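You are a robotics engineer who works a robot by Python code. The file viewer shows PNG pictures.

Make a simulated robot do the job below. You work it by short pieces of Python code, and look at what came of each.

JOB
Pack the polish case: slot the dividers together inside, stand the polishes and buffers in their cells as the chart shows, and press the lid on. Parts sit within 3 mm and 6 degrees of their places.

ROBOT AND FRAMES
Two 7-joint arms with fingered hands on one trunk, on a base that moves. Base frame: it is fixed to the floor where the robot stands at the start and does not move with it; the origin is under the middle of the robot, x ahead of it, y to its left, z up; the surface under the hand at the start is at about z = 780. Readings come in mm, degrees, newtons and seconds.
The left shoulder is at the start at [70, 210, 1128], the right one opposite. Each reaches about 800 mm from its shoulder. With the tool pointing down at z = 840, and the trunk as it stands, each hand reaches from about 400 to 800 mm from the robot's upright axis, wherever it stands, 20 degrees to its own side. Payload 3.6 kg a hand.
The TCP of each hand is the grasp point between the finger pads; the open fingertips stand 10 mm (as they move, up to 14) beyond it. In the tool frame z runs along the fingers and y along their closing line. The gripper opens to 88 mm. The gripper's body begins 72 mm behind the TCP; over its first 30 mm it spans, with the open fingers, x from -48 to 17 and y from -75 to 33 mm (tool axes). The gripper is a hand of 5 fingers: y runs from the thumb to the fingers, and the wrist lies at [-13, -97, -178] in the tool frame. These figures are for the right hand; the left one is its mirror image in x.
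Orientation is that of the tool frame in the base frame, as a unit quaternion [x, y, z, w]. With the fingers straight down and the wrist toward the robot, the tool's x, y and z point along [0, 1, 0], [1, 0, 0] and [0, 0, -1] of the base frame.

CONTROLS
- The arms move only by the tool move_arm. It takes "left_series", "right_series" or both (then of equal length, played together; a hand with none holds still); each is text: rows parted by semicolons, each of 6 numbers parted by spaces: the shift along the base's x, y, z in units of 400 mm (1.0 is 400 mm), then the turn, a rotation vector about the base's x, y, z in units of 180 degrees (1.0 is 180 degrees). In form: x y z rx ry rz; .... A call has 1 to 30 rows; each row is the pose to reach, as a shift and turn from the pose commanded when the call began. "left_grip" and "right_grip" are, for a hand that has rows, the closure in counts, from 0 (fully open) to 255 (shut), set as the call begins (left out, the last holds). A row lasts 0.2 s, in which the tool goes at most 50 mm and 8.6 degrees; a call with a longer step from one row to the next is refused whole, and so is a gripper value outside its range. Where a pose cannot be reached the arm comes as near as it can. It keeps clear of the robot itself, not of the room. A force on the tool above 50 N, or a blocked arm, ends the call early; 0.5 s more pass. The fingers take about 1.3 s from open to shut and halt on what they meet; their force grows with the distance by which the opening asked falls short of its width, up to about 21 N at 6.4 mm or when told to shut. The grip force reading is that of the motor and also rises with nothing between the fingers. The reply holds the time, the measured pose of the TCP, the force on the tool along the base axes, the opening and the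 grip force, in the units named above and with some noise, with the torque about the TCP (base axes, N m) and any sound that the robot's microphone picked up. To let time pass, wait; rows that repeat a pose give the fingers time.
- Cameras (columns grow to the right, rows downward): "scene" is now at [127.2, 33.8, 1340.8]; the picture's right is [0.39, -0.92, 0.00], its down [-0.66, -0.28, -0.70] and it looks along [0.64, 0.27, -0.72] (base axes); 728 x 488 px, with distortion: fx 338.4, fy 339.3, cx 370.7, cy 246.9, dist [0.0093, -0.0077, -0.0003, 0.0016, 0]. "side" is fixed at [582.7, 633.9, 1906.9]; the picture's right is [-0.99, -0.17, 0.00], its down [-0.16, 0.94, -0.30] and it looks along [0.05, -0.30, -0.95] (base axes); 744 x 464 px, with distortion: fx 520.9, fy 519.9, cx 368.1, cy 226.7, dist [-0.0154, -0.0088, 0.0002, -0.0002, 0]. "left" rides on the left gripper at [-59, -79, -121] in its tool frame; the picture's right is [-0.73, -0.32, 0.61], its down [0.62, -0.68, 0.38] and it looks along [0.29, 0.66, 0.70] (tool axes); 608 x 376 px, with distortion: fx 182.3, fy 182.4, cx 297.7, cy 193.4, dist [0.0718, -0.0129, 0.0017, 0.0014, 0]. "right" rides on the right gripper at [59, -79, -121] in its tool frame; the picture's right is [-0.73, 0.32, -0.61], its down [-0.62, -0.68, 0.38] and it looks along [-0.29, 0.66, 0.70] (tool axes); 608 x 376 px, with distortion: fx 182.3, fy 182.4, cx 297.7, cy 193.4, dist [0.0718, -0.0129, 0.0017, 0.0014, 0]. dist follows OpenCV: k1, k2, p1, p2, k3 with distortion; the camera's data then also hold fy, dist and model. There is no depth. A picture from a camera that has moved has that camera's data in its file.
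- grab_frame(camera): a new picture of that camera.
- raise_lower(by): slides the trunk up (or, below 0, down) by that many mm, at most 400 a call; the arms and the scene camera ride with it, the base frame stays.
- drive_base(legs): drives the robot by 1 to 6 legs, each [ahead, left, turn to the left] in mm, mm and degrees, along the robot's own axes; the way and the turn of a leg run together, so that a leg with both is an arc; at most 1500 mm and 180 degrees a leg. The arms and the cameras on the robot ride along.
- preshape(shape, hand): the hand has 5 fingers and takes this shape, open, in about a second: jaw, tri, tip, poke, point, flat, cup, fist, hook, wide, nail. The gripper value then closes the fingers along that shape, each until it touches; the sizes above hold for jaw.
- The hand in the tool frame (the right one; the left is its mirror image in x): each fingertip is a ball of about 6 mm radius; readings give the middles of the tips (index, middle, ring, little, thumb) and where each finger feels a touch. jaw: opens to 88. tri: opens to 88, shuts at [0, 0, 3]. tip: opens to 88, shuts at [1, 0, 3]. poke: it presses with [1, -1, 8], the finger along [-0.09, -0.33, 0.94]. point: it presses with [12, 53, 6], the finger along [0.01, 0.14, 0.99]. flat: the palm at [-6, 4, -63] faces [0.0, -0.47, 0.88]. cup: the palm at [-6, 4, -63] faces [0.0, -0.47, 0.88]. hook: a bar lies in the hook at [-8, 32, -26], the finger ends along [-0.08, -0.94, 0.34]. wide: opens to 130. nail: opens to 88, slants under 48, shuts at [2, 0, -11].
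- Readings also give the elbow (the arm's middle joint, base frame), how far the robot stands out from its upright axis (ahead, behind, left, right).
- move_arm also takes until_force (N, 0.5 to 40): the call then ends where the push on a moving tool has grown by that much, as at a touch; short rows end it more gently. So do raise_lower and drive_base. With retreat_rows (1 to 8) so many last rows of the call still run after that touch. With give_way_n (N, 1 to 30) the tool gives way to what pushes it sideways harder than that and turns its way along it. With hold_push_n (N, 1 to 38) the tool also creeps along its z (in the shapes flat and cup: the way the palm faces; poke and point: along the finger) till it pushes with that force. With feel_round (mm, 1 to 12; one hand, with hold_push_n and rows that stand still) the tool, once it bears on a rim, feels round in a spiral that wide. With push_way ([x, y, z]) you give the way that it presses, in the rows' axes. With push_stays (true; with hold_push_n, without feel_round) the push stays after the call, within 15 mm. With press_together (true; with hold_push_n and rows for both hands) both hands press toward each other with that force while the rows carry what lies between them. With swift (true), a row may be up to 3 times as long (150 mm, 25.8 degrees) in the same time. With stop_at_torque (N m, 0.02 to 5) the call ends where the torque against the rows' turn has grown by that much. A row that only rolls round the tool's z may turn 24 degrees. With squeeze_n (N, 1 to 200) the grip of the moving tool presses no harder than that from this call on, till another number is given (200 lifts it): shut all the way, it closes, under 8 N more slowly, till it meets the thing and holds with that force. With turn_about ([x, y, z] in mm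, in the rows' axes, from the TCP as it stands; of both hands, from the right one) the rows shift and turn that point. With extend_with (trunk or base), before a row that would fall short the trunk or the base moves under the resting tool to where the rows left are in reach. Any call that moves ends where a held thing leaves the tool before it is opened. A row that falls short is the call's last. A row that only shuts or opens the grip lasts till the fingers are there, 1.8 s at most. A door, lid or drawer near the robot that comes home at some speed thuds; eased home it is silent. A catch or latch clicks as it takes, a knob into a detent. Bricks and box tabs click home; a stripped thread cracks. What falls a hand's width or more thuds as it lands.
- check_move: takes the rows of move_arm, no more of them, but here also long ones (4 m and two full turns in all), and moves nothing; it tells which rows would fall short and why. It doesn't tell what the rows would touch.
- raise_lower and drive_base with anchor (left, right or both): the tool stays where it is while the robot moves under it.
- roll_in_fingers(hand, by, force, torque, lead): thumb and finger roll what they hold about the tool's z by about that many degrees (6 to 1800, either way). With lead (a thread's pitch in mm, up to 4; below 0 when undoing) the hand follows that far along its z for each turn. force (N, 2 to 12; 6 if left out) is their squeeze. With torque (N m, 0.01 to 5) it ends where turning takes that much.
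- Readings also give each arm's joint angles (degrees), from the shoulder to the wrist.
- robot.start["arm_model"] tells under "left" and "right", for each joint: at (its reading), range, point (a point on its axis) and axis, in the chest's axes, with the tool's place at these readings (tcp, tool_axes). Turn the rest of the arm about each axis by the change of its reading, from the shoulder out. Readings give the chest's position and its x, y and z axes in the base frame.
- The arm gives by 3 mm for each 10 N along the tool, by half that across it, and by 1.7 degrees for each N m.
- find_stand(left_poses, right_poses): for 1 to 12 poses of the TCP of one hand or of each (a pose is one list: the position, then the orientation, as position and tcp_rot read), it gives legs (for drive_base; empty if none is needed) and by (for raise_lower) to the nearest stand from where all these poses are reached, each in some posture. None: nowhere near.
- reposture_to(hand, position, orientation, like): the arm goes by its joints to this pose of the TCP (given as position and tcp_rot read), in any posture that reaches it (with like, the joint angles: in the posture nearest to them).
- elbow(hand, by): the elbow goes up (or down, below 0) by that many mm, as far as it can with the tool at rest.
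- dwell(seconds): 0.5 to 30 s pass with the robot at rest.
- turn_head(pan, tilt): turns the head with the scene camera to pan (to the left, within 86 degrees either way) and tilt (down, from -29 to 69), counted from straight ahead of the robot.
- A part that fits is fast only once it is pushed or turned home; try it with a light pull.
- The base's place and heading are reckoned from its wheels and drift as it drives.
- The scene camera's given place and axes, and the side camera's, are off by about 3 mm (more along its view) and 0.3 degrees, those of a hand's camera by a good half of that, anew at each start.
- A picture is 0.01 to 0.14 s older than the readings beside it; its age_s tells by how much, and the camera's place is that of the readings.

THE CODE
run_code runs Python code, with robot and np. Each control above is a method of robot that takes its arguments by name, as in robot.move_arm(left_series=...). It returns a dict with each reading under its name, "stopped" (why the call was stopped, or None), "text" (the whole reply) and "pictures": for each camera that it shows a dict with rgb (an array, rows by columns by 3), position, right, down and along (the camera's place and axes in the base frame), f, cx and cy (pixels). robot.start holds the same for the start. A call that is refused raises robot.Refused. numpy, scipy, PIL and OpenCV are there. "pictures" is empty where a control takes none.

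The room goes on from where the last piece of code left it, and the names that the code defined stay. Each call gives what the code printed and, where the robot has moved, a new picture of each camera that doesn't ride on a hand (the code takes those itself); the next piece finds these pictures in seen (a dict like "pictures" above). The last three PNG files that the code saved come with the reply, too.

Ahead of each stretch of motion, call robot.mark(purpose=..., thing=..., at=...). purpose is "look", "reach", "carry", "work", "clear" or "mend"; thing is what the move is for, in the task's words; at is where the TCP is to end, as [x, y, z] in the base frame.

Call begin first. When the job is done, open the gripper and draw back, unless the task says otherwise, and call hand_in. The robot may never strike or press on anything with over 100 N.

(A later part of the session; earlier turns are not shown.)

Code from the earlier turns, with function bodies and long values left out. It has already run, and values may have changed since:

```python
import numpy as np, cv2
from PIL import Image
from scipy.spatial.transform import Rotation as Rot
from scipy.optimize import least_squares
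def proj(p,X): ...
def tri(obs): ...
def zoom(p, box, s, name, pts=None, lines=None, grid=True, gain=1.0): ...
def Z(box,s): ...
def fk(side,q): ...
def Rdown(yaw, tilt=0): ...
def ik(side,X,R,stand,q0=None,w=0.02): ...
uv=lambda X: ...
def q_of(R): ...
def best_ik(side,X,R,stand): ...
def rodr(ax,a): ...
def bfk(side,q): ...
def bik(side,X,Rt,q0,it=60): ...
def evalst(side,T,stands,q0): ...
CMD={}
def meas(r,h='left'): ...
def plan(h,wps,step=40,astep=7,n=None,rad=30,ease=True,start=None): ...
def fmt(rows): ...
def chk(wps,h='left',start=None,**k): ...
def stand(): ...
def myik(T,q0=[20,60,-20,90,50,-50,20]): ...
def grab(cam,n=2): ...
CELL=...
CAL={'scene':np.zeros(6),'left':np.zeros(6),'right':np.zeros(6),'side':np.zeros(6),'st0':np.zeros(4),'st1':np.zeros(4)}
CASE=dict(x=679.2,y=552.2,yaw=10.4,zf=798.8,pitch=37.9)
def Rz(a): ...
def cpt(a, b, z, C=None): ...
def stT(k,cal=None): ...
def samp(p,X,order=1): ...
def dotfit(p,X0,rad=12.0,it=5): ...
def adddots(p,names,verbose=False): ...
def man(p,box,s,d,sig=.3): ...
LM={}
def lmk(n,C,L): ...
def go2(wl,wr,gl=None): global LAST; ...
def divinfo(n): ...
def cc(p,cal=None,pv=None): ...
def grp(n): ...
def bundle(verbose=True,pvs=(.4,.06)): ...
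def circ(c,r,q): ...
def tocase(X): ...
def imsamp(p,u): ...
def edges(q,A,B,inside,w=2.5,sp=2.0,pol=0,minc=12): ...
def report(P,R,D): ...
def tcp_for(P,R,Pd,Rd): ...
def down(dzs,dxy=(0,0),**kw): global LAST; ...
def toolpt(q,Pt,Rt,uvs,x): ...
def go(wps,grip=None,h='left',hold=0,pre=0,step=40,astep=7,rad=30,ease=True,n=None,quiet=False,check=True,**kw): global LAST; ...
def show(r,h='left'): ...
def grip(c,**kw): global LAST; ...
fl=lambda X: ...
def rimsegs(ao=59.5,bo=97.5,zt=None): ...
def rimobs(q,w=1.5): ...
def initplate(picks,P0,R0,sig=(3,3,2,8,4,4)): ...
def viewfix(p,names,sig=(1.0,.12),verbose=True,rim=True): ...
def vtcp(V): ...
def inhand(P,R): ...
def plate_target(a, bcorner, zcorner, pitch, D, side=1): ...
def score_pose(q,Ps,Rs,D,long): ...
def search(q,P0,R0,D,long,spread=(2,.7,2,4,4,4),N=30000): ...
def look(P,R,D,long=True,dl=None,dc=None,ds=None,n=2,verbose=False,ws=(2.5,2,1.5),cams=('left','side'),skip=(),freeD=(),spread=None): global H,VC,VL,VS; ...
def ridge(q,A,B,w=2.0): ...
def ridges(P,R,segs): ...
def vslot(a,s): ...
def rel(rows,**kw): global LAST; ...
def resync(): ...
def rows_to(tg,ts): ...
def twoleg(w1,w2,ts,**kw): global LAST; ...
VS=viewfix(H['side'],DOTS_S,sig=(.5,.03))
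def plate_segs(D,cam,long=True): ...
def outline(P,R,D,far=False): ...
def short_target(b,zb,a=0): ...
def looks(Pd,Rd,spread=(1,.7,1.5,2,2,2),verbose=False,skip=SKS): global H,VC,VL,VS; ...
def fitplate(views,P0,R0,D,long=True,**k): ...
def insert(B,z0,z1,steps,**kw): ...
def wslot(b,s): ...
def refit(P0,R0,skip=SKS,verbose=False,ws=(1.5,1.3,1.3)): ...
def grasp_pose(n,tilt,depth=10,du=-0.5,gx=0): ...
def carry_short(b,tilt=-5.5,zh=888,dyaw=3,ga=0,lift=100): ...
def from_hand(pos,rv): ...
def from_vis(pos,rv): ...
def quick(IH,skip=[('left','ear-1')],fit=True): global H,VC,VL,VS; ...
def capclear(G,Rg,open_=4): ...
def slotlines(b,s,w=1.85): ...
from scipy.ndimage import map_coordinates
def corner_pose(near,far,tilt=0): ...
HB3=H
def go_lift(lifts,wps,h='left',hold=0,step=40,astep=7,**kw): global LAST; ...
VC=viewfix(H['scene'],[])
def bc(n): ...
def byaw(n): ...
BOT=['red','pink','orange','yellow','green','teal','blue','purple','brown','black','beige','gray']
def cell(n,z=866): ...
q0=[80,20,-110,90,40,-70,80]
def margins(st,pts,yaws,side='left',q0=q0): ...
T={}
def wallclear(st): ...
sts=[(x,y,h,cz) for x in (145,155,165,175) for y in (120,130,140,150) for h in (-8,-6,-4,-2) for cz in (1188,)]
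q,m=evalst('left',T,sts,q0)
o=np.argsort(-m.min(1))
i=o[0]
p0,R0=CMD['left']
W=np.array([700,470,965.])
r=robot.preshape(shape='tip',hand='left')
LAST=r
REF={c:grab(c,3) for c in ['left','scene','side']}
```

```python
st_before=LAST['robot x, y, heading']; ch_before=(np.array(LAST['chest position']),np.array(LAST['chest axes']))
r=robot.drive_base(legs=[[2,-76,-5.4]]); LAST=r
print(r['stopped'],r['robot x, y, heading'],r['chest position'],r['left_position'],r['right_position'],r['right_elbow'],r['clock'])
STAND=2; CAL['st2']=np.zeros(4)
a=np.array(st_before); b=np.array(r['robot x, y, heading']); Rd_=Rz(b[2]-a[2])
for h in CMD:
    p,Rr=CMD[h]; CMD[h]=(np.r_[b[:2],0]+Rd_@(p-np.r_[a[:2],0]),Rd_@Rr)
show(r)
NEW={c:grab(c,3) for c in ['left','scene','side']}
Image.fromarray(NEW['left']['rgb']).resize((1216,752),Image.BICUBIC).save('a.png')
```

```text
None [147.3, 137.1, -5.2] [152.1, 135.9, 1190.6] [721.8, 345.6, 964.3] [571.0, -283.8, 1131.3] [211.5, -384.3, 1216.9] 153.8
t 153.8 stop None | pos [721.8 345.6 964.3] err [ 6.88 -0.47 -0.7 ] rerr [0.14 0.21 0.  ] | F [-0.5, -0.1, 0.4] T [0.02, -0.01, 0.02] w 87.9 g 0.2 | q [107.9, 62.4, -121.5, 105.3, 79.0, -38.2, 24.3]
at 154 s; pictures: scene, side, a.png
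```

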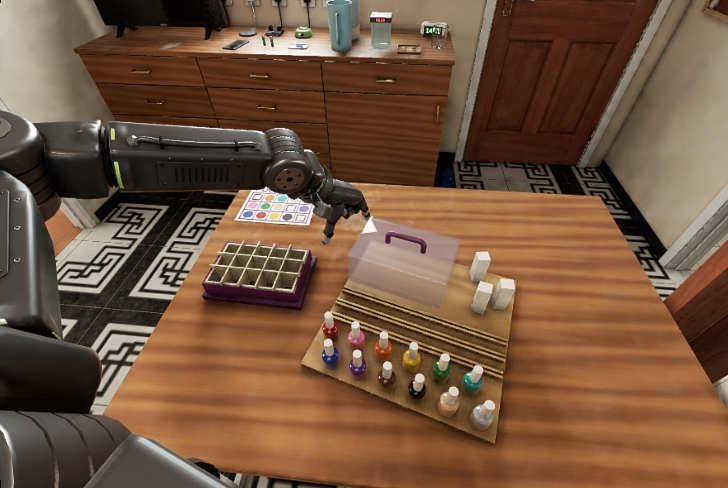

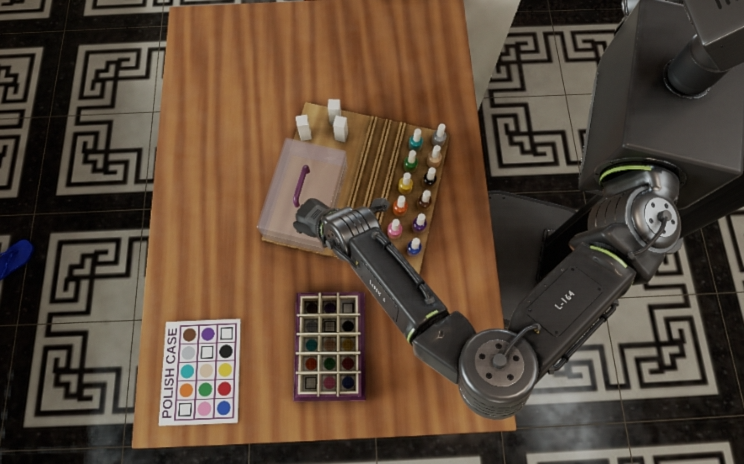

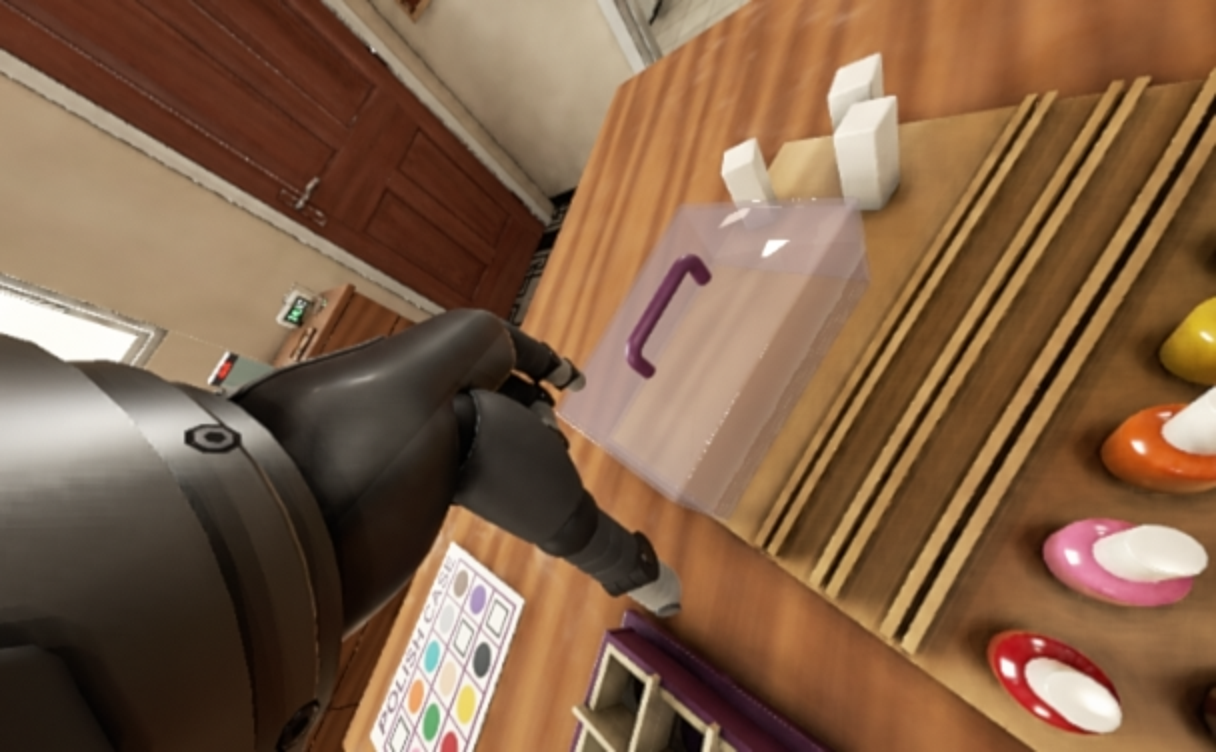

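```python
print(st_before,ch_before,LAST['robot x, y, heading'],LAST['chest position'],LAST['chest axes'])
import cv2
def ortho(q,xs,ys,z):
    X,Y=np.meshgrid(xs,ys); U=proj(q,np.c_[X.ravel(),Y.ravel(),np.full(X.size,z)]).astype(np.float32)
    return cv2.remap(q['rgb'].astype(np.float32),U[:,0].reshape(X.shape),U[:,1].reshape(X.shape),cv2.INTER_CUBIC)
qa=viewfix(REF['scene'],[]); qb=cc(NEW['scene'])
qb2=viewfix(NEW['scene'],[],sig=(4,.02))
zoom(qb,(195,205,535,445),3.5,'a.png',pts=[LM[n] for n in BOT]+[LM[k] for k in LM if k[:2] in('A_','B_','C_')]+[cpt(a,b,841.4) for a in(-19,19) for b in(-57,-19,19,57)])
```

```text
[153.2, 211.4, -0.1] (array([ 153.5,  209.8, 1191.2]), array([[ 1., -0., -0.],
       [ 0.,  1.,  0.],
       [ 0., -0.,  1.]])) [147.3, 137.1, -5.2] [152.1, 135.9, 1190.6] [[0.9956, -0.0939, -0.0022], [0.0939, 0.9956, -0.0006], [0.0023, 0.0004, 1.0]]
scene 0 dots 63 rim pv [ 0.06 -0.02  0.09  0.01  0.01 -0.02] rms None 0.12
scene 0 dots 64 rim pv [ 0.58 -0.78  0.64  0.    0.   -0.  ] rms None 0.12
at 154 s; pictures: a.png
```

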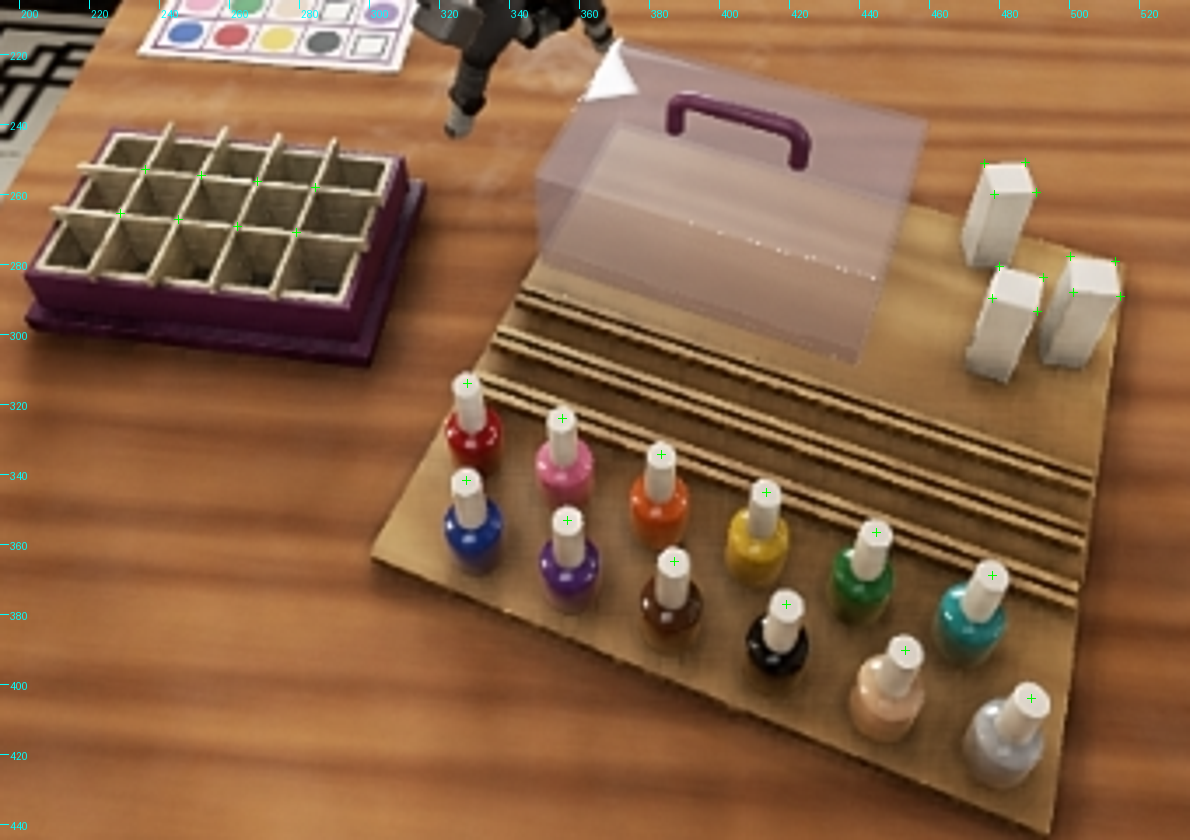

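```python
# undo the first transform, redo with the chest poses
for h in CMD:
    p,Rr=CMD[h]; p=np.r_[a[:2],0]+Rd_.T@(p-np.r_[b[:2],0]); Rr=Rd_.T@Rr
    Rn=Rz(-5.39+0.115); CMD[h]=(np.array([152.1,135.9,0])+Rn@(p-[153.7,210.0,0]),Rn@Rr)
show(LAST)
# photometric fit on the table top (z=780) and the tray (z=791)
xs=np.arange(440,1130,3.); ys=np.arange(-300,720,3.); X,Y=np.meshgrid(xs,ys); Pt=np.c_[X.ravel(),Y.ravel(),np.full(X.size,780.)]
u=Pt[:,0]*np.cos(np.radians(11.1))+Pt[:,1]*np.sin(np.radians(11.1))
ga=cv2.GaussianBlur(REF['scene']['rgb'].astype(np.float32),(0,0),.7); gb=cv2.GaussianBlur(NEW['scene']['rgb'].astype(np.float32),(0,0),.7)
def smp(g,U): return np.stack([map_coordinates(g[...,c],[U[:,1],U[:,0]],order=1,mode='nearest') for c in range(3)],1)
def feat(q,n): return proj(q,n)
# cap tops as blobs: centre of the bright top disc
def capfit(q,X0,rad=7.4):
    X=np.array(X0,float)
    for it in range(3):
        ob=[]
        an=np.linspace(0,2*np.pi,17)
        toc=q['position'][:2]-X[:2]; toc/=np.linalg.norm(toc)
        for a0,a1 in zip(an[:-1],an[1:]):
            d=np.array([np.cos((a0+a1)/2),np.sin((a0+a1)/2),0])
            if d[:2]@toc>0.1: continue
            A=X+rad*np.array([np.cos(a0),np.sin(a0),0]); Bp=X+rad*np.array([np.cos(a1),np.sin(a1),0])
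            for t,uu,nn,g in edges(q,A,Bp,-d,w=1.5,pol=1,minc=30): ob.append((A+(Bp-A)*t-X,uu,nn))
        D=np.array([o[0] for o in ob]); U=np.array([o[1] for o in ob]); N=np.array([o[2] for o in ob])
        s=least_squares(lambda v:np.sum((proj(q,X+np.r_[v,0]+D)-U)*N,1),[0,0],loss='cauchy',f_scale=.25); X[:2]+=s.x
    return X,s.fun.std()
CA={n:capfit(qa,LM[n]) for n in BOT}; CB={n:capfit(qb,LM[n]) for n in BOT}
for n in BOT: print(n,(CA[n][0]-LM[n])[:2],(CB[n][0]-LM[n])[:2],(CA[n][0]-CB[n][0])[:2],round(CA[n][1],2),round(CB[n][1],2))
```

```text
t 153.8 stop None | pos [721.8 345.6 964.3] err [ 1.81  1.03 -0.7 ] rerr [0.14 0.21 0.18] | F [-0.5, -0.1, 0.4] T [0.02, -0.01, 0.02] w 87.9 g 0.2 | q [107.9, 62.4, -121.5, 105.3, 79.0, -38.2, 24.3]
red [-0.4  -0.39] [-1.05  0.14] [ 0.66 -0.54] 0.28 0.16
pink [-0.08 -0.05] [-0.9  0.3] [ 0.82 -0.35] 0.34 0.16
orange [ 0.44 -0.39] [-0.57 -0.07] [ 1.01 -0.32] 0.37 0.17
yellow [ 0.11 -0.85] [-0.42 -0.04] [ 0.52 -0.81] 0.37 0.08
green [ 0.18 -0.68] [-0.69 -0.09] [ 0.88 -0.59] 0.14 0.1
teal [ 0.42 -0.46] [-0.15  0.08] [ 0.57 -0.54] 0.12 0.1
blue [-0.38 -0.5 ] [-0.87 -0.21] [ 0.49 -0.29] 0.09 0.05
purple [-0.15 -0.29] [-0.41 -0.01] [ 0.25 -0.28] 0.08 0.08
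brown [-0.16 -0.38] [-0.64  0.11] [ 0.48 -0.48] 0.12 0.12
black [ 0.06 -0.56] [-0.21 -0.3 ] [ 0.27 -0.26] 0.08 0.07
beige [-0.24 -0.57] [-0.61 -0.27] [ 0.37 -0.3 ] 0.08 0.12
gray [-0.42 -0.9 ] [-0.56 -0.46] [ 0.14 -0.44] 0.14 0.13
at 154 s; pictures: none, as the robot has not moved
```

```python
CAL['st2']=np.array([.55,-.55,0,0.]); CMD['left']=(CMD['left'][0]+[.55,-.55,0],CMD['left'][1])
for n in BOT: LM[n]=np.r_[(LM[n][:2]+CA[n][0][:2]+CB[n][0][:2]+[.55,-.55])/3,867.3]
def circle(C,R,r,z,n=33):
    an=np.linspace(0,2*np.pi,n); return C+np.c_[r*np.cos(an),r*np.sin(an),np.full(n,z)]@R.T
q=cc(HB3['left'])
# shift this view so that the two near cap tops agree
def shiftview(q,d):
    q=dict(q); q['position']=q['position']+d; return q
ds=[capfit(q,LM[n]+[-1,-1,0])[0]-LM[n] for n in ['pink','orange','red']]; print(ds)
q=shiftview(q,-np.mean(ds,0))
L=[]
for n in ['pink','orange','red']:
    for r_,z_ in [(7.4,0),(8,-29),(15,-38),(15,-76)]: L.append(circle(LM[n],np.eye(3),r_,z_))
zoom(q,(220,225,430,350),6,'a.png',lines=L,gain=1.4); zoom(q,(220,225,430,350),6,'b.png',gain=1.4)
q2=cc(NEW['scene']); L=[]
for n in ['beige','gray','teal','green','black']:
    for r_,z_ in [(7.4,0),(8,-29),(15,-38),(15,-76)]: L.append(circle(LM[n],np.eye(3),r_,z_))
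zoom(q2,(400,345,510,435),11,'c.png',lines=L,gain=1.2)
```

```text
[array([-1.86,  0.3 ,  0.  ]), array([-2.06,  0.45,  0.  ]), array([-1.73,  0.15,  0.  ])]
at 154 s; pictures: a.png, b.png, c.png
```

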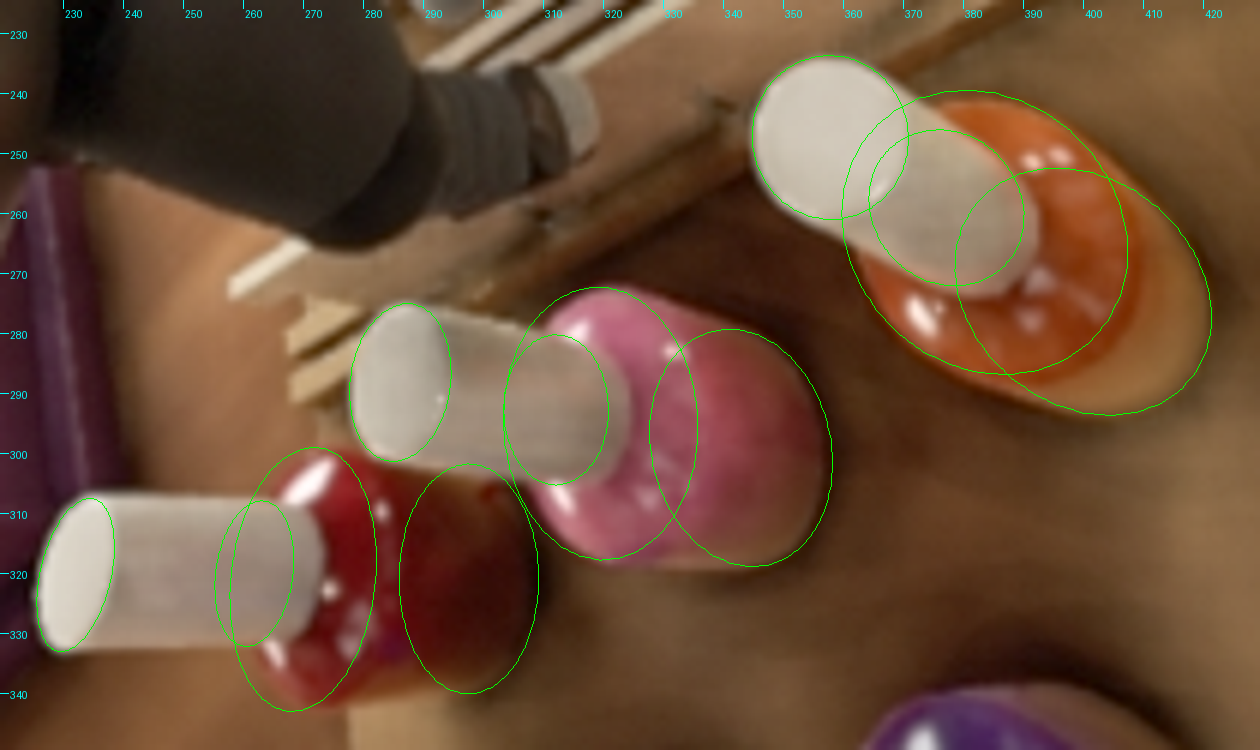

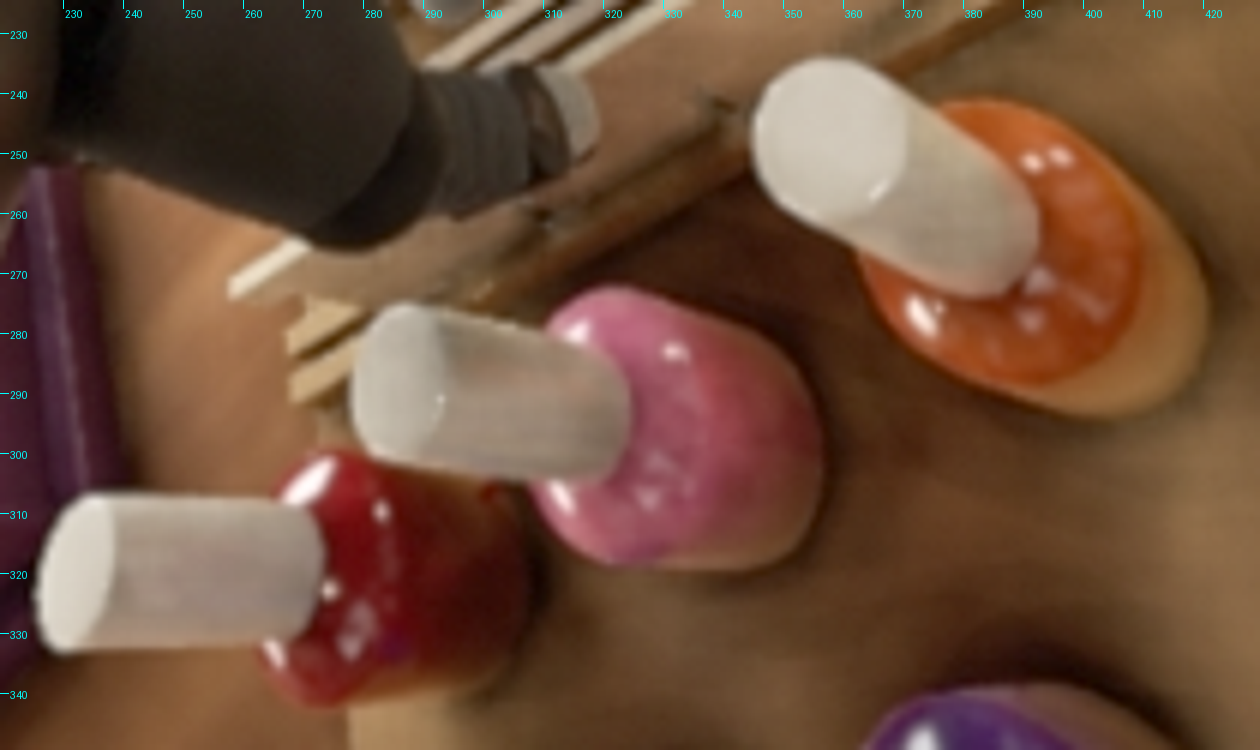

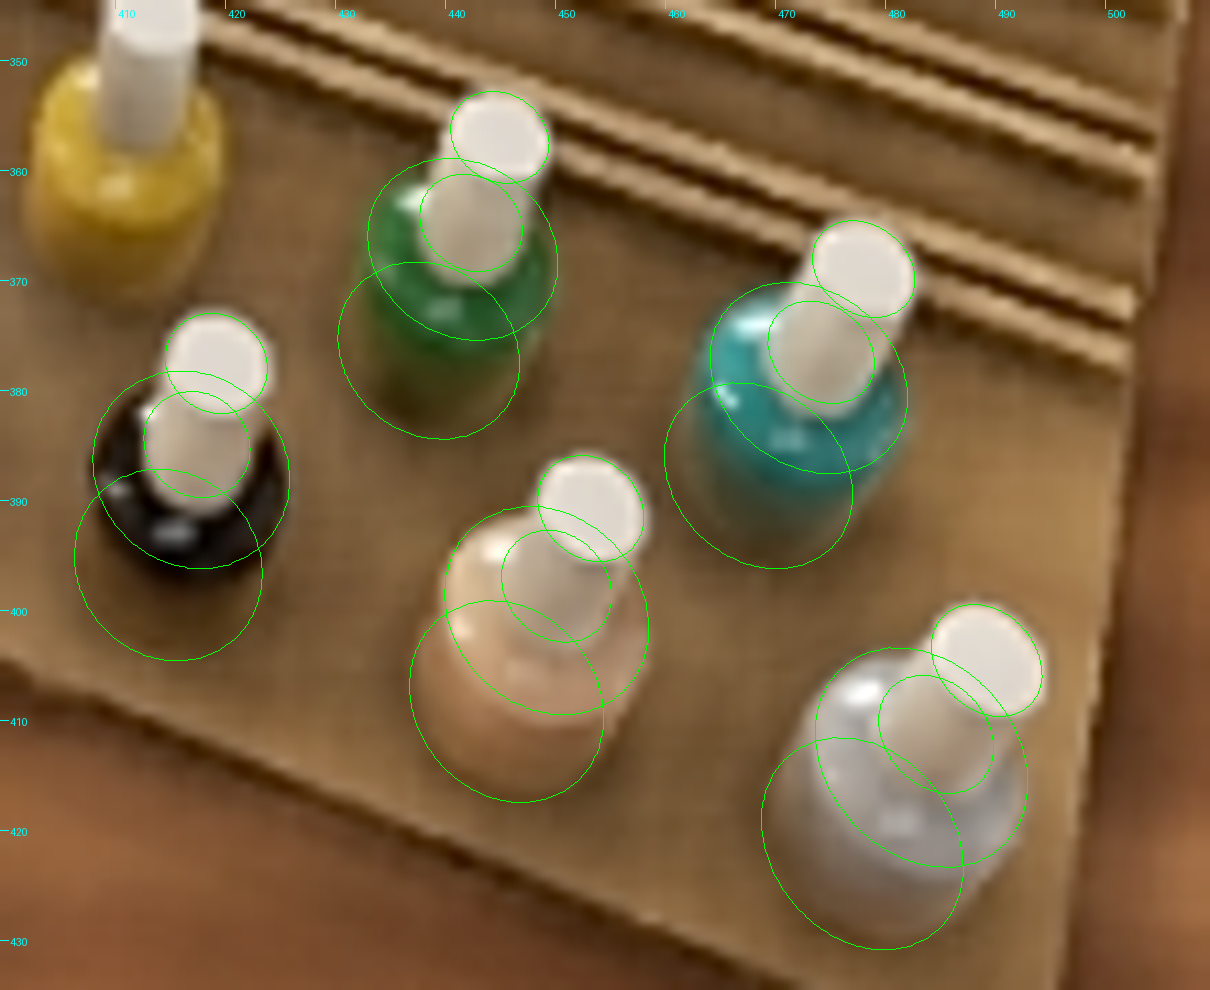

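```python
BUF={n:(bc(n),byaw(n)) for n in 'ABC'}
def boxlines(P,R,w=12.5,h=74.5):
    c=np.array([[-w,-w],[w,-w],[w,w],[-w,w],[-w,-w]])
    top=P+np.c_[c,np.zeros(5)]@R.T; bot=P+np.c_[c,np.full(5,h)]@R.T
    return [top,bot]+[[top[i],bot[i]] for i in range(4)]
c,yw=BUF['A']; G=np.r_[c[:2],861.]; Rg=Rdown(yw)
wp=[(G+[-5,25,80],Rg,50),(G+[0,0,22],Rg)]
t=chk(wp+[(G,Rg)])
if t.startswith('every row'):
    robot.mark(purpose='reach',thing='buffer',at=fl(G))
    r=go(wp,grip=145,hold=1,astep=7.5); print(r['left_fingertips'])
    H={c:grab(c,2) for c in ['left','scene','side']}
    VL=cc(H['left']); zoom(VL,(230,150,430,310),6,'a.png',lines=boxlines(c,Rg))
```

```text
11 every row is in reach
left fingertips at the last pose, as now bent (base frame): [[875.0, 97.0, 858.0], [822.0, 86.0, 900.0], [815.0, 97.0, 907.0], [811.0, 106.0, 912.0], [780.0, 62.0, 859.0]]
t 157.2 stop None | pos [827.7  79.8 880.9] err [-0.05  1.33 -2.1 ] rerr [0.26 0.37 0.16] | F [1.0, -0.5, -0.4] T [0.04, 0.01, 0.02] w 36.0 g 0.1 | q [83.7, -3.8, -109.2, 43.1, 60.7, -65.4, 86.3]
[[-0.1, 25.2, 3.8], [7.5, -3.4, -39.7], [21.2, -6.4, -46.7], [31.1, -6.6, -50.9], [0.1, -25.4, 2.9]]
at 157 s; pictures: scene, side, a.png
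```

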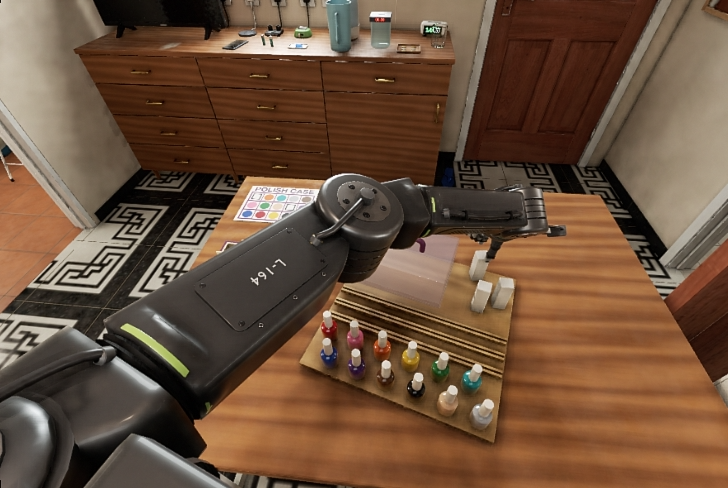

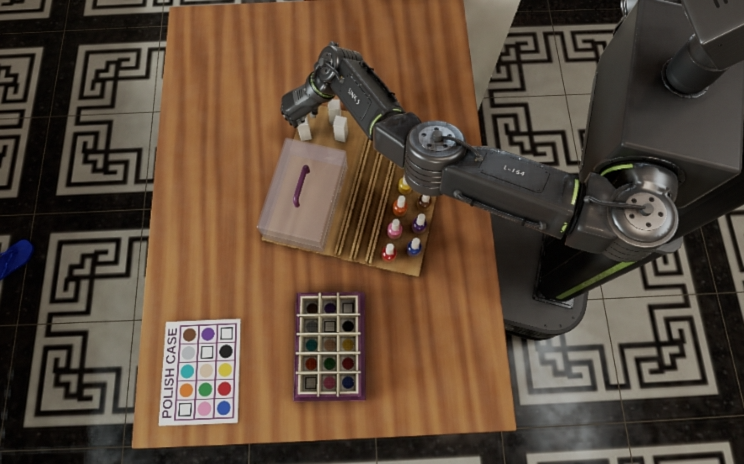

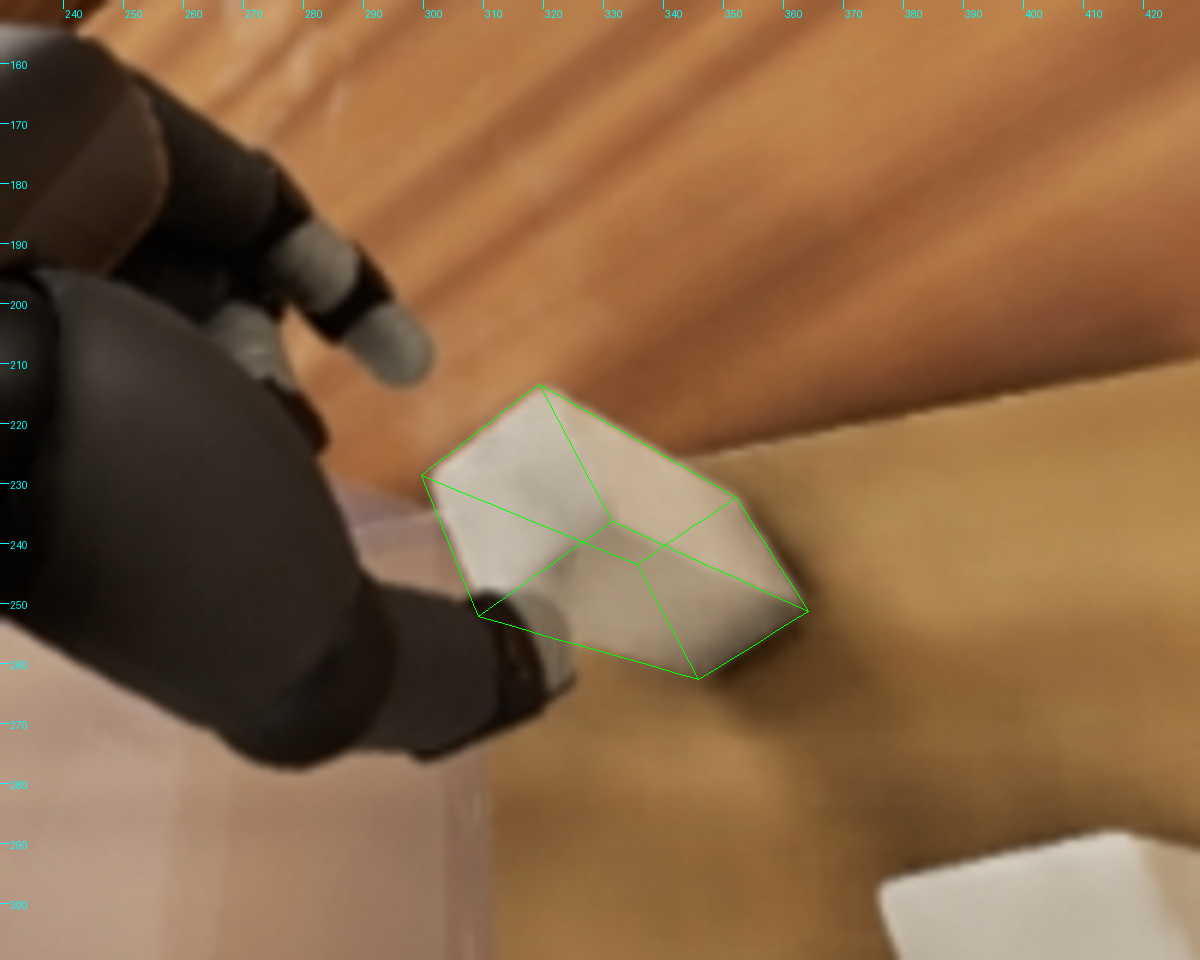

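```python
BW,BH=12.4,74.5
def hand_caps():
    t=np.array(LAST['left_fingertips'],float); i,th=t[0],t[4]
    ty=th[1]; iy=i[1]
    return [(th,np.array([-3,ty-5,-20.]),8.2,11),(np.array([-3,ty-5,-20.]),np.array([-6,ty*.75-15,-42]),11,14.5),(np.array([-6,ty*.75-15,-42]),np.array([-10,ty*.4-26,-70]),14.5,17),
            (i,np.array([-2,iy+12,-18.]),7.5,8.5),(np.array([-2,iy+12,-18.]),np.array([-4,iy*.5+28,-45.]),8.5,10)]
def occluded(q,X,tcp,extra=()):
    C=q['position']; d=X-C; L=np.linalg.norm(d,axis=1); d=d/L[:,None]; occ=np.zeros(len(X),bool)
    sph=[(tcp[0]+tcp[1]@(A+(Bp-A)*t),r0+(r1-r0)*t) for A,Bp,r0,r1 in hand_caps() for t in np.linspace(0,1,7)]+list(extra)
    for c,rr in sph:
        s=d@(c-C); occ|=(s<L+2)&(np.linalg.norm(C+d*s[:,None]-c,axis=1)<rr)
    return occ
def box_samples(q,P,R,inner=True,sp=2.0):
    """model points (object frame), tangents and outward directions of the visible edges"""
    c=R.T@(q['position']-P); w,h=BW,BH; out=[]
    F={'+x':(np.array([1,0,0.]),c[0]>w),'-x':(np.array([-1,0,0.]),c[0]<-w),'+y':(np.array([0,1,0.]),c[1]>w),'-y':(np.array([0,-1,0.]),c[1]<-w),'t':(np.array([0,0,-1.]),c[2]<0),'b':(np.array([0,0,1.]),False)}
    ext=np.array([w,w,h/2]); mid=np.array([0,0,h/2]); ks=list(F); mm=np.linalg.norm(c)/q['f']
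    for i in range(6):
        for j in range(i+1,6):
            n1,v1=F[ks[i]]; n2,v2=F[ks[j]]
            if abs(n1@n2)>.5 or not(v1 or v2) or (v1 and v2 and not inner): continue
            t=np.cross(n1,n2); L=abs(t@ext)-2; m=mid+(n1+n2)*ext
            for s in np.linspace(-L,L,max(3,int(2*L/mm/sp/1.3))): out.append((m+t*s,t,(n2 if v1 else n1)+(0 if v1 and v2 else .3)*(n1+n2),0 if v1 and v2 else 1,ks[i]+ks[j]))
    return out
def find_edges(q,P,R,S,w,tcp,minc=10,extra=(),clip=None):
    M=np.array([s[0] for s in S]); X=P+M@R.T; u=proj(q,X); d=proj(q,X+np.array([s[1] for s in S])@R.T*.1)-u; d/=np.linalg.norm(d,axis=1,keepdims=True)
    nn=np.c_[-d[:,1],d[:,0]]; nn*=np.sign(np.sum((proj(q,X+np.array([s[2] for s in S])@R.T*.1)-u)*nn,1))[:,None]
    ok=~occluded(q,X,tcp,extra)
    if clip is not None: ok&=clip(q,X)
    s=np.arange(-w-.5,w+.51,.1); I=sum(imsamp(q,u[:,None]+s[None,:,None]*nn[:,None]+k*d[:,None]) for k in(-.7,0,.7))/3
    G=I[:,10:]-I[:,:-10]; s=s[5:-5]; g=np.linalg.norm(G,axis=2); pol=np.array([x[3] for x in S])[:,None]
    g=g*((pol==0)|(-pol*G.sum(2)>0)); k=(g*np.exp(-(s/(1.6*w))**2)).argmax(1); out=[]
    for i in np.where(ok)[0]:
        j=k[i]
        while 0<j<len(s)-1 and (g[i,j+1]>g[i,j] or g[i,j-1]>g[i,j]): j+=1 if g[i,j+1]>g[i,j] else -1
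        if 0<j<len(s)-1 and g[i,j]>minc: out.append((M[i],u[i]+s[j]*nn[i],nn[i],S[i][4],g[i,j]))
    return out
FITOBS={}
def fit_obj(views,gen,P0,R0,sig=(3,3,1,3,3,5),ws=(3,2,1.3,1.2),tcp=None,verbose=False,clip=None,piv=0):
    v=np.zeros(6); sig=np.array(sig,float); pv=np.array([0,0,piv])
    def pose(v):
        Rn=R0@Rot.from_rotvec(np.radians(v[3:])).as_matrix(); return P0+R0@(v[:3]+pv)-Rn@pv,Rn
    for w in ws:
        Pn,Rn=pose(v); obs=[find_edges(q,Pn,Rn,gen(q,Pn,Rn),w if q['cam']=='left' else min(w,1.5),tcp,clip=clip) for q in views]
        A=[(q,np.array([o[0] for o in ob]),np.array([o[1] for o in ob]),np.array([o[2] for o in ob])) for q,ob in zip(views,obs) if ob]
        def res(v):
            Pn,Rn=pose(v); return [np.sum((proj(q,Pn+M@Rn.T)-U)*N,1) for q,M,U,N in A]
        def f(v):
            e=np.concatenate(res(v))/.3; return np.r_[np.sign(e)*np.sqrt(np.log1p(e**2))*.6,v/sig]
        v=least_squares(f,v).x
    for (q,M,U,N),e,ob in zip(A,res(v),[o for o in obs if o]):
        FITOBS[q['cam']]=(U,e)
        if verbose:
            nm=np.array([o[3] for o in ob]); print('  ',q['cam'],' '.join('%s:%d/%.2f'%(k,(nm==k).sum(),np.median(e[nm==k])) for k in dict.fromkeys(nm)))
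    return pose(v)
def intool(P,R,tcp):
    p,Rr=tcp; return Rr.T@(P-p),np.degrees(Rot.from_matrix(Rr.T@R).as_rotvec())
tc=vtcp(VL); print(tc[0]-CMD['left'][0])
for sz in (.1,3):
    P,R=fit_obj([VL],box_samples,c,Rg,sig=(3,3,sz,.1,.1,5),tcp=tc,verbose=True); print(P-c,intool(P,R,tc))
zoom(VL,(270,190,390,280),10,'a.png',lines=boxlines(P,R,BW))
```

```text
[-0.22  1.5  -1.55]
   left +x-y:17/0.21 +xt:1/0.51 -x+y:29/-0.01 -x-y:28/-0.05 -xt:1/0.51 -xb:8/-0.00 +yt:8/0.45 -yt:4/-0.70 -yb:8/0.00
[ 0.11 -0.39 -0.02] (array([-2.03, -0.26, 15.67]), array([-0.32, -0.5 ,  1.56]))
   left +x-y:16/0.01 +xt:1/0.02 -x+y:28/-0.00 -x-y:27/0.01 -xt:1/0.22 -xb:8/-0.01 +yt:8/0.06 -yt:4/-0.89 -yb:8/-0.01
[ 0.47  0.07 -1.43] (array([-1.72,  0.24, 17.08]), array([-0.3, -0.5,  1.6]))
at 157 s; pictures: a.png
```

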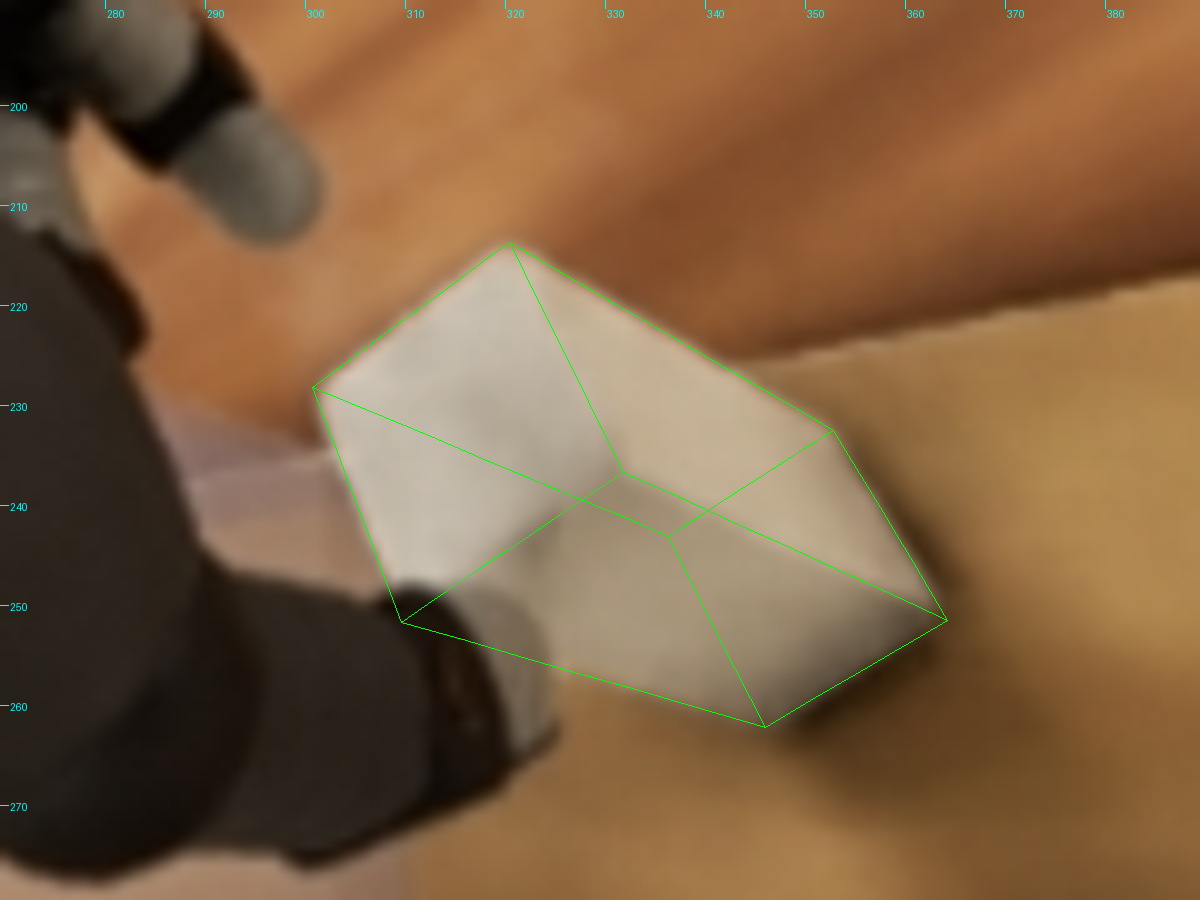

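```python
def trim(P,R,tc,ztool,yaw=True):
    """commanded pose that puts the thing's top centre at (0,0,ztool) in the tool frame"""
    pt,rv=intool(P,R,tc); p0,R0=CMD['left']; d=tc[1]@pt
    return p0+d+[0,0,ztool], (Rz(-rv[2])@R0 if yaw else R0)
G,Rg=trim(P,R,tc,-5); print(G)
r=go([(G,Rg)],n=4)
r=grip(255,squeeze_n=5)
VL=cc(grab('left',2)); tc=vtcp(VL)
P,R=fit_obj([VL],box_samples,tc[0]+tc[1]@[0,0,-5],tc[1],sig=(3,3,1.5,2,2,4),tcp=tc,verbose=True); print(intool(P,R,tc))
zoom(VL,(270,190,390,280),10,'a.png',lines=boxlines(P,R,BW))
```

```text
[828.44  77.04 860.91]
t 158.4 stop None | pos [828.9  77.6 861. ] err [0.46 0.56 0.09] rerr [0.56 0.58 0.36] | F [0.9, 0.5, 0.5] T [-0.01, 0.01, 0.0] w 36.0 g 0.0 | q [78.8, -5.1, -103.1, 38.3, 54.4, -64.4, 82.2]
t 159.6 stop None | pos [828.9  77.3 861. ] err [0.46 0.26 0.09] rerr [0.4  0.56 0.36] | F [0.24, 0.13, 0.19] T [-0.01, -0.03, -0.03] w 23.4 g 5.1 | q [78.8, -5.1, -103.2, 38.3, 54.4, -64.4, 82.3]
    left_touch [[-0.3, 10.8, 2.1], None, None, None, [-0.3, -15.1, 2.5]]
    tips [[0.1, 15.3, 2.7], [6.4, -2.3, -42.6], [21.0, -6.3, -49.5], [29.7, -7.1, -53.9], [0.3, -18.9, 1.7]]
   left +x-y:10/-0.01 -x+y:32/-0.02 -x-y:32/-0.05 -xt:9/-0.01 -xb:9/-0.01 +yt:5/0.45 -yt:1/-0.59 -yb:9/0.07
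(array([ 0.61, -2.01, -5.43]), array([-1.2 , -1.11,  0.68]))
at 160 s; pictures: scene, side, a.png
```

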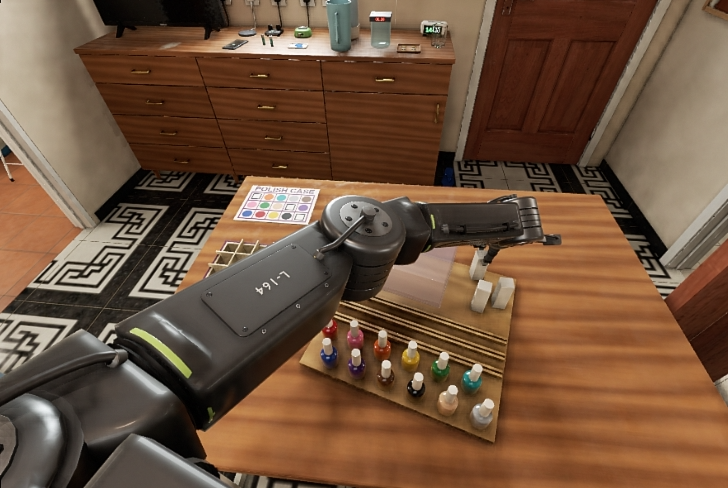

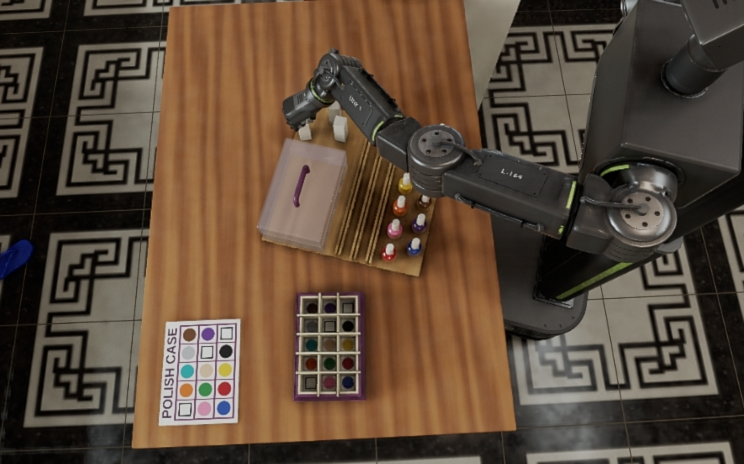

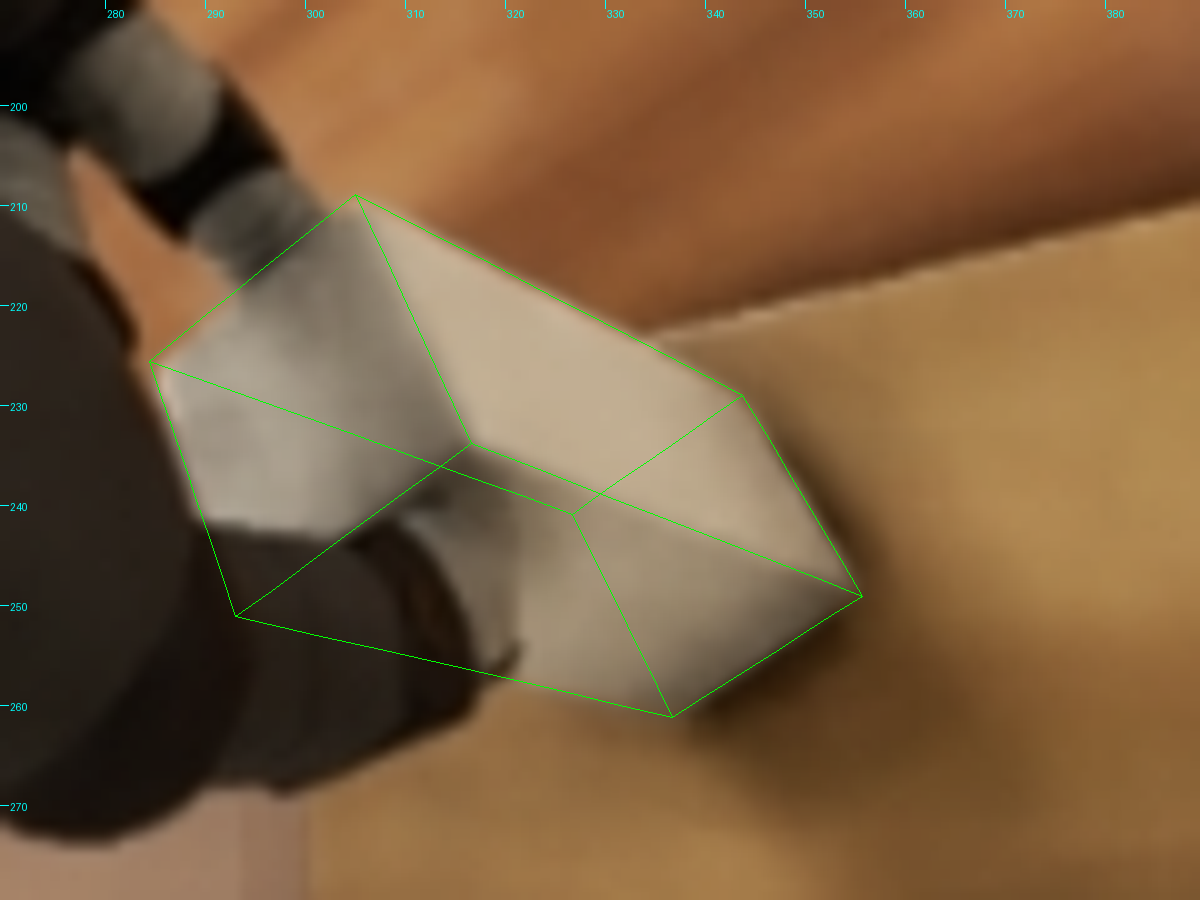

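```python
PLACED={}
def grid_samples(q):
    c=tocase(q['position'])[0]; out=[]; t=1.6
    for a0 in(-19,19):
        s=1 if c[0]<a0 else -1
        for b0 in(-76,-38,0,38,76):
            for d in np.linspace(-13,13,7): out.append((np.array([a0+s*t,b0+d,841.4]),np.array([0,1.,0]),np.array([s,0,0.]),1,'L'))
    for b0 in(-57,-19,19,57):
        s=1 if c[1]<b0 else -1
        for a0 in(-38,0,38):
            for d in np.linspace(-13,13,7): out.append((np.array([a0+d,b0+s*t,841.4]),np.array([1.,0,0]),np.array([0,s,0.]),1,'S'))
    return out
def obj_spheres(kind,P,R):
    prof=[(z,18.5) for z in np.linspace(4,70,8)] if kind=='buf' else [(2,9.5),(10,9.5),(20,10),(30,10.5),(44,17),(54,17),(64,17),(71,16.5)]
    return [(P+R[:,2]*z,rr) for z,rr in prof]
def casefix(p,tcp=None,held=None,sig=(1.2,.12),verbose=True):
    extra=[s for n,(k,P_,R_) in PLACED.items() for s in obj_spheres(k,P_,R_)]+(obj_spheres(*held) if held else [])
    P0=cpt(0,0,0); R0=Rz(CASE['yaw']); v=np.zeros(6); tcp=tcp or CMD['left']
    for w in (2.5,1.6,1.2):
        q=cc(p,pv=v); tc=vtcp(q) if p['cam']=='left' else tcp
        ro=rimobs(q,w=min(w,2))
        if ro:
            oc=occluded(q,np.array([o[1] for o in ro]),tc,extra); ro=[o for o,k in zip(ro,oc) if not k]
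        go_=find_edges(q,P0,R0,grid_samples(q),w,tc,minc=35,extra=extra) if p['cam']=='left' else []
        RX=np.array([o[1] for o in ro]+[P0+R0@o[0] for o in go_]).reshape(-1,3); RU=np.array([o[2] for o in ro]+[o[1] for o in go_]).reshape(-1,2); RN=np.array([o[3] for o in ro]+[o[2] for o in go_]).reshape(-1,2)
        def res(v): return np.sum((proj(cc(p,pv=v),RX)-RU)*RN,1)
        def f(v):
            e=res(v)/.35; return np.r_[np.sign(e)*np.sqrt(np.log1p(e**2))*.5,v/([sig[0]]*3+[sig[1]]*3)]
        v=least_squares(f,v).x
    e=res(v)
    if verbose: print(p['cam'],'rim',len(ro),'grid',len(go_),'pv',v,'mad',np.median(np.abs(e)).round(2) if len(e) else None,'grid med',np.median(e[len(ro):]).round(2) if go_ else None)
    return cc(p,pv=v)
def celllines(n,z=841.4):
    i,j=CELL[n]; return [[cpt(j*38+da,i*38+db,z) for da,db in[(-17.5,-17.5),(17.5,-17.5),(17.5,17.5),(-17.5,17.5),(-17.5,-17.5)]]]
def look_held(kind,n,IH,sig=(2,2,1,3,3,4),clip=None,verbose=True,pic=True):
    global H,VL,VC,VS,tc
    H={c:grab(c,2) for c in ['left','scene']}
    tc=vtcp(cc(H['left'])); ih=lambda tc:(tc[0]+tc[1]@np.array(IH[0],float),tc[1]@Rot.from_rotvec(np.radians(IH[1])).as_matrix())
    VL=casefix(H['left'],held=(kind,)+ih(tc)); tc=vtcp(VL); VC=casefix(H['scene'],tcp=tc,held=(kind,)+ih(tc),sig=(.7,.06),verbose=False)
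    gen=box_samples if kind=='buf' else bot_samples
    P,R=fit_obj([VL],gen,*ih(tc),sig=sig,tcp=tc,verbose=verbose,clip=clip,piv=7)
    i,j=CELL[n]; h=BH if kind=='buf' else BOTH
    print('top',(tocase(P)[0]-[j*38,i*38,0]).round(2),'bottom',(tocase(P+R[:,2]*h)[0]-[j*38,i*38,0]).round(2),'yaw',round(np.degrees(np.arctan2(R[1,1],R[0,1]))-CASE['yaw'],2),'| in tool',*intool(P,R,tc),'| tcp-cmd',tc[0]-CMD['left'][0])
    if pic:
        ln=lambda q:boxlines(P,R,BW) if kind=='buf' else botlines(q,P,R)
        zoom(VL,(270,185,400,290),9,'a.png',lines=ln(VL)+celllines(n))
        u=proj(VC,P+R[:,2]*40)[0].round().astype(int); zoom(VC,(u[0]-30,u[1]-30,u[0]+30,u[1]+30),11,'b.png',lines=ln(VC))
    return P,R
n='sqC'; T=cell(n,916)+Rz(10.35)@[1.2,-.5,0]; Rh=Rdown(CASE['yaw']+.7); p0,R0=CMD['left']
robot.mark(purpose='carry',thing='buffer',at=fl(cell(n,866)))
r=go_lift([4],[(p0+[0,0,135],R0,40),(T+[0,0,65],Rh,50),(T,Rh)],hold=2); print(r['left_fingertips'])
IH=([.6,-2,-5.4],[-1.2,-1.1,.7])
P,R=look_held('buf',n,IH)
```

```text
t 165.2 stop None | pos [704.2 631.5 916.4] err [0.55 0.89 0.4 ] rerr [-0.03  0.32  0.31] | F [0.11, -0.11, -0.46] T [-0.01, 0.0, 0.01] w 20.9 g 5.2 | q [92.8, 83.9, -111.2, 86.5, 72.8, -38.0, 30.4]
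    left_touch [[1.1, 11.6, 2.7], None, None, None, [0.1, -14.3, 1.8]]
[[0.1, 16.4, 4.8], [6.9, -2.3, -47.7], [21.4, -4.4, -54.3], [30.6, -5.9, -57.2], [0.5, -18.2, 2.4]]
left rim 232 grid 150 pv [-0.16 -0.24 -0.5   0.02  0.12 -0.  ] mad 0.1 grid med 0.0
   left +x-y:14/0.00 -x+y:30/0.00 -x-y:31/-0.02 -xt:7/-0.36 -xb:9/-0.08 +yt:6/0.21 -yt:1/0.35 -yb:9/0.10
top [  0.82   1.11 920.94] bottom [ -0.33   0.45 846.45] yaw -1.08 | in tool [ 0.56 -1.59 -5.52] [ 0.38 -0.84  2.11] | tcp-cmd [ 0.96  1.31 -0.6 ]
at 165 s; pictures: scene, side, a.png, b.png
```

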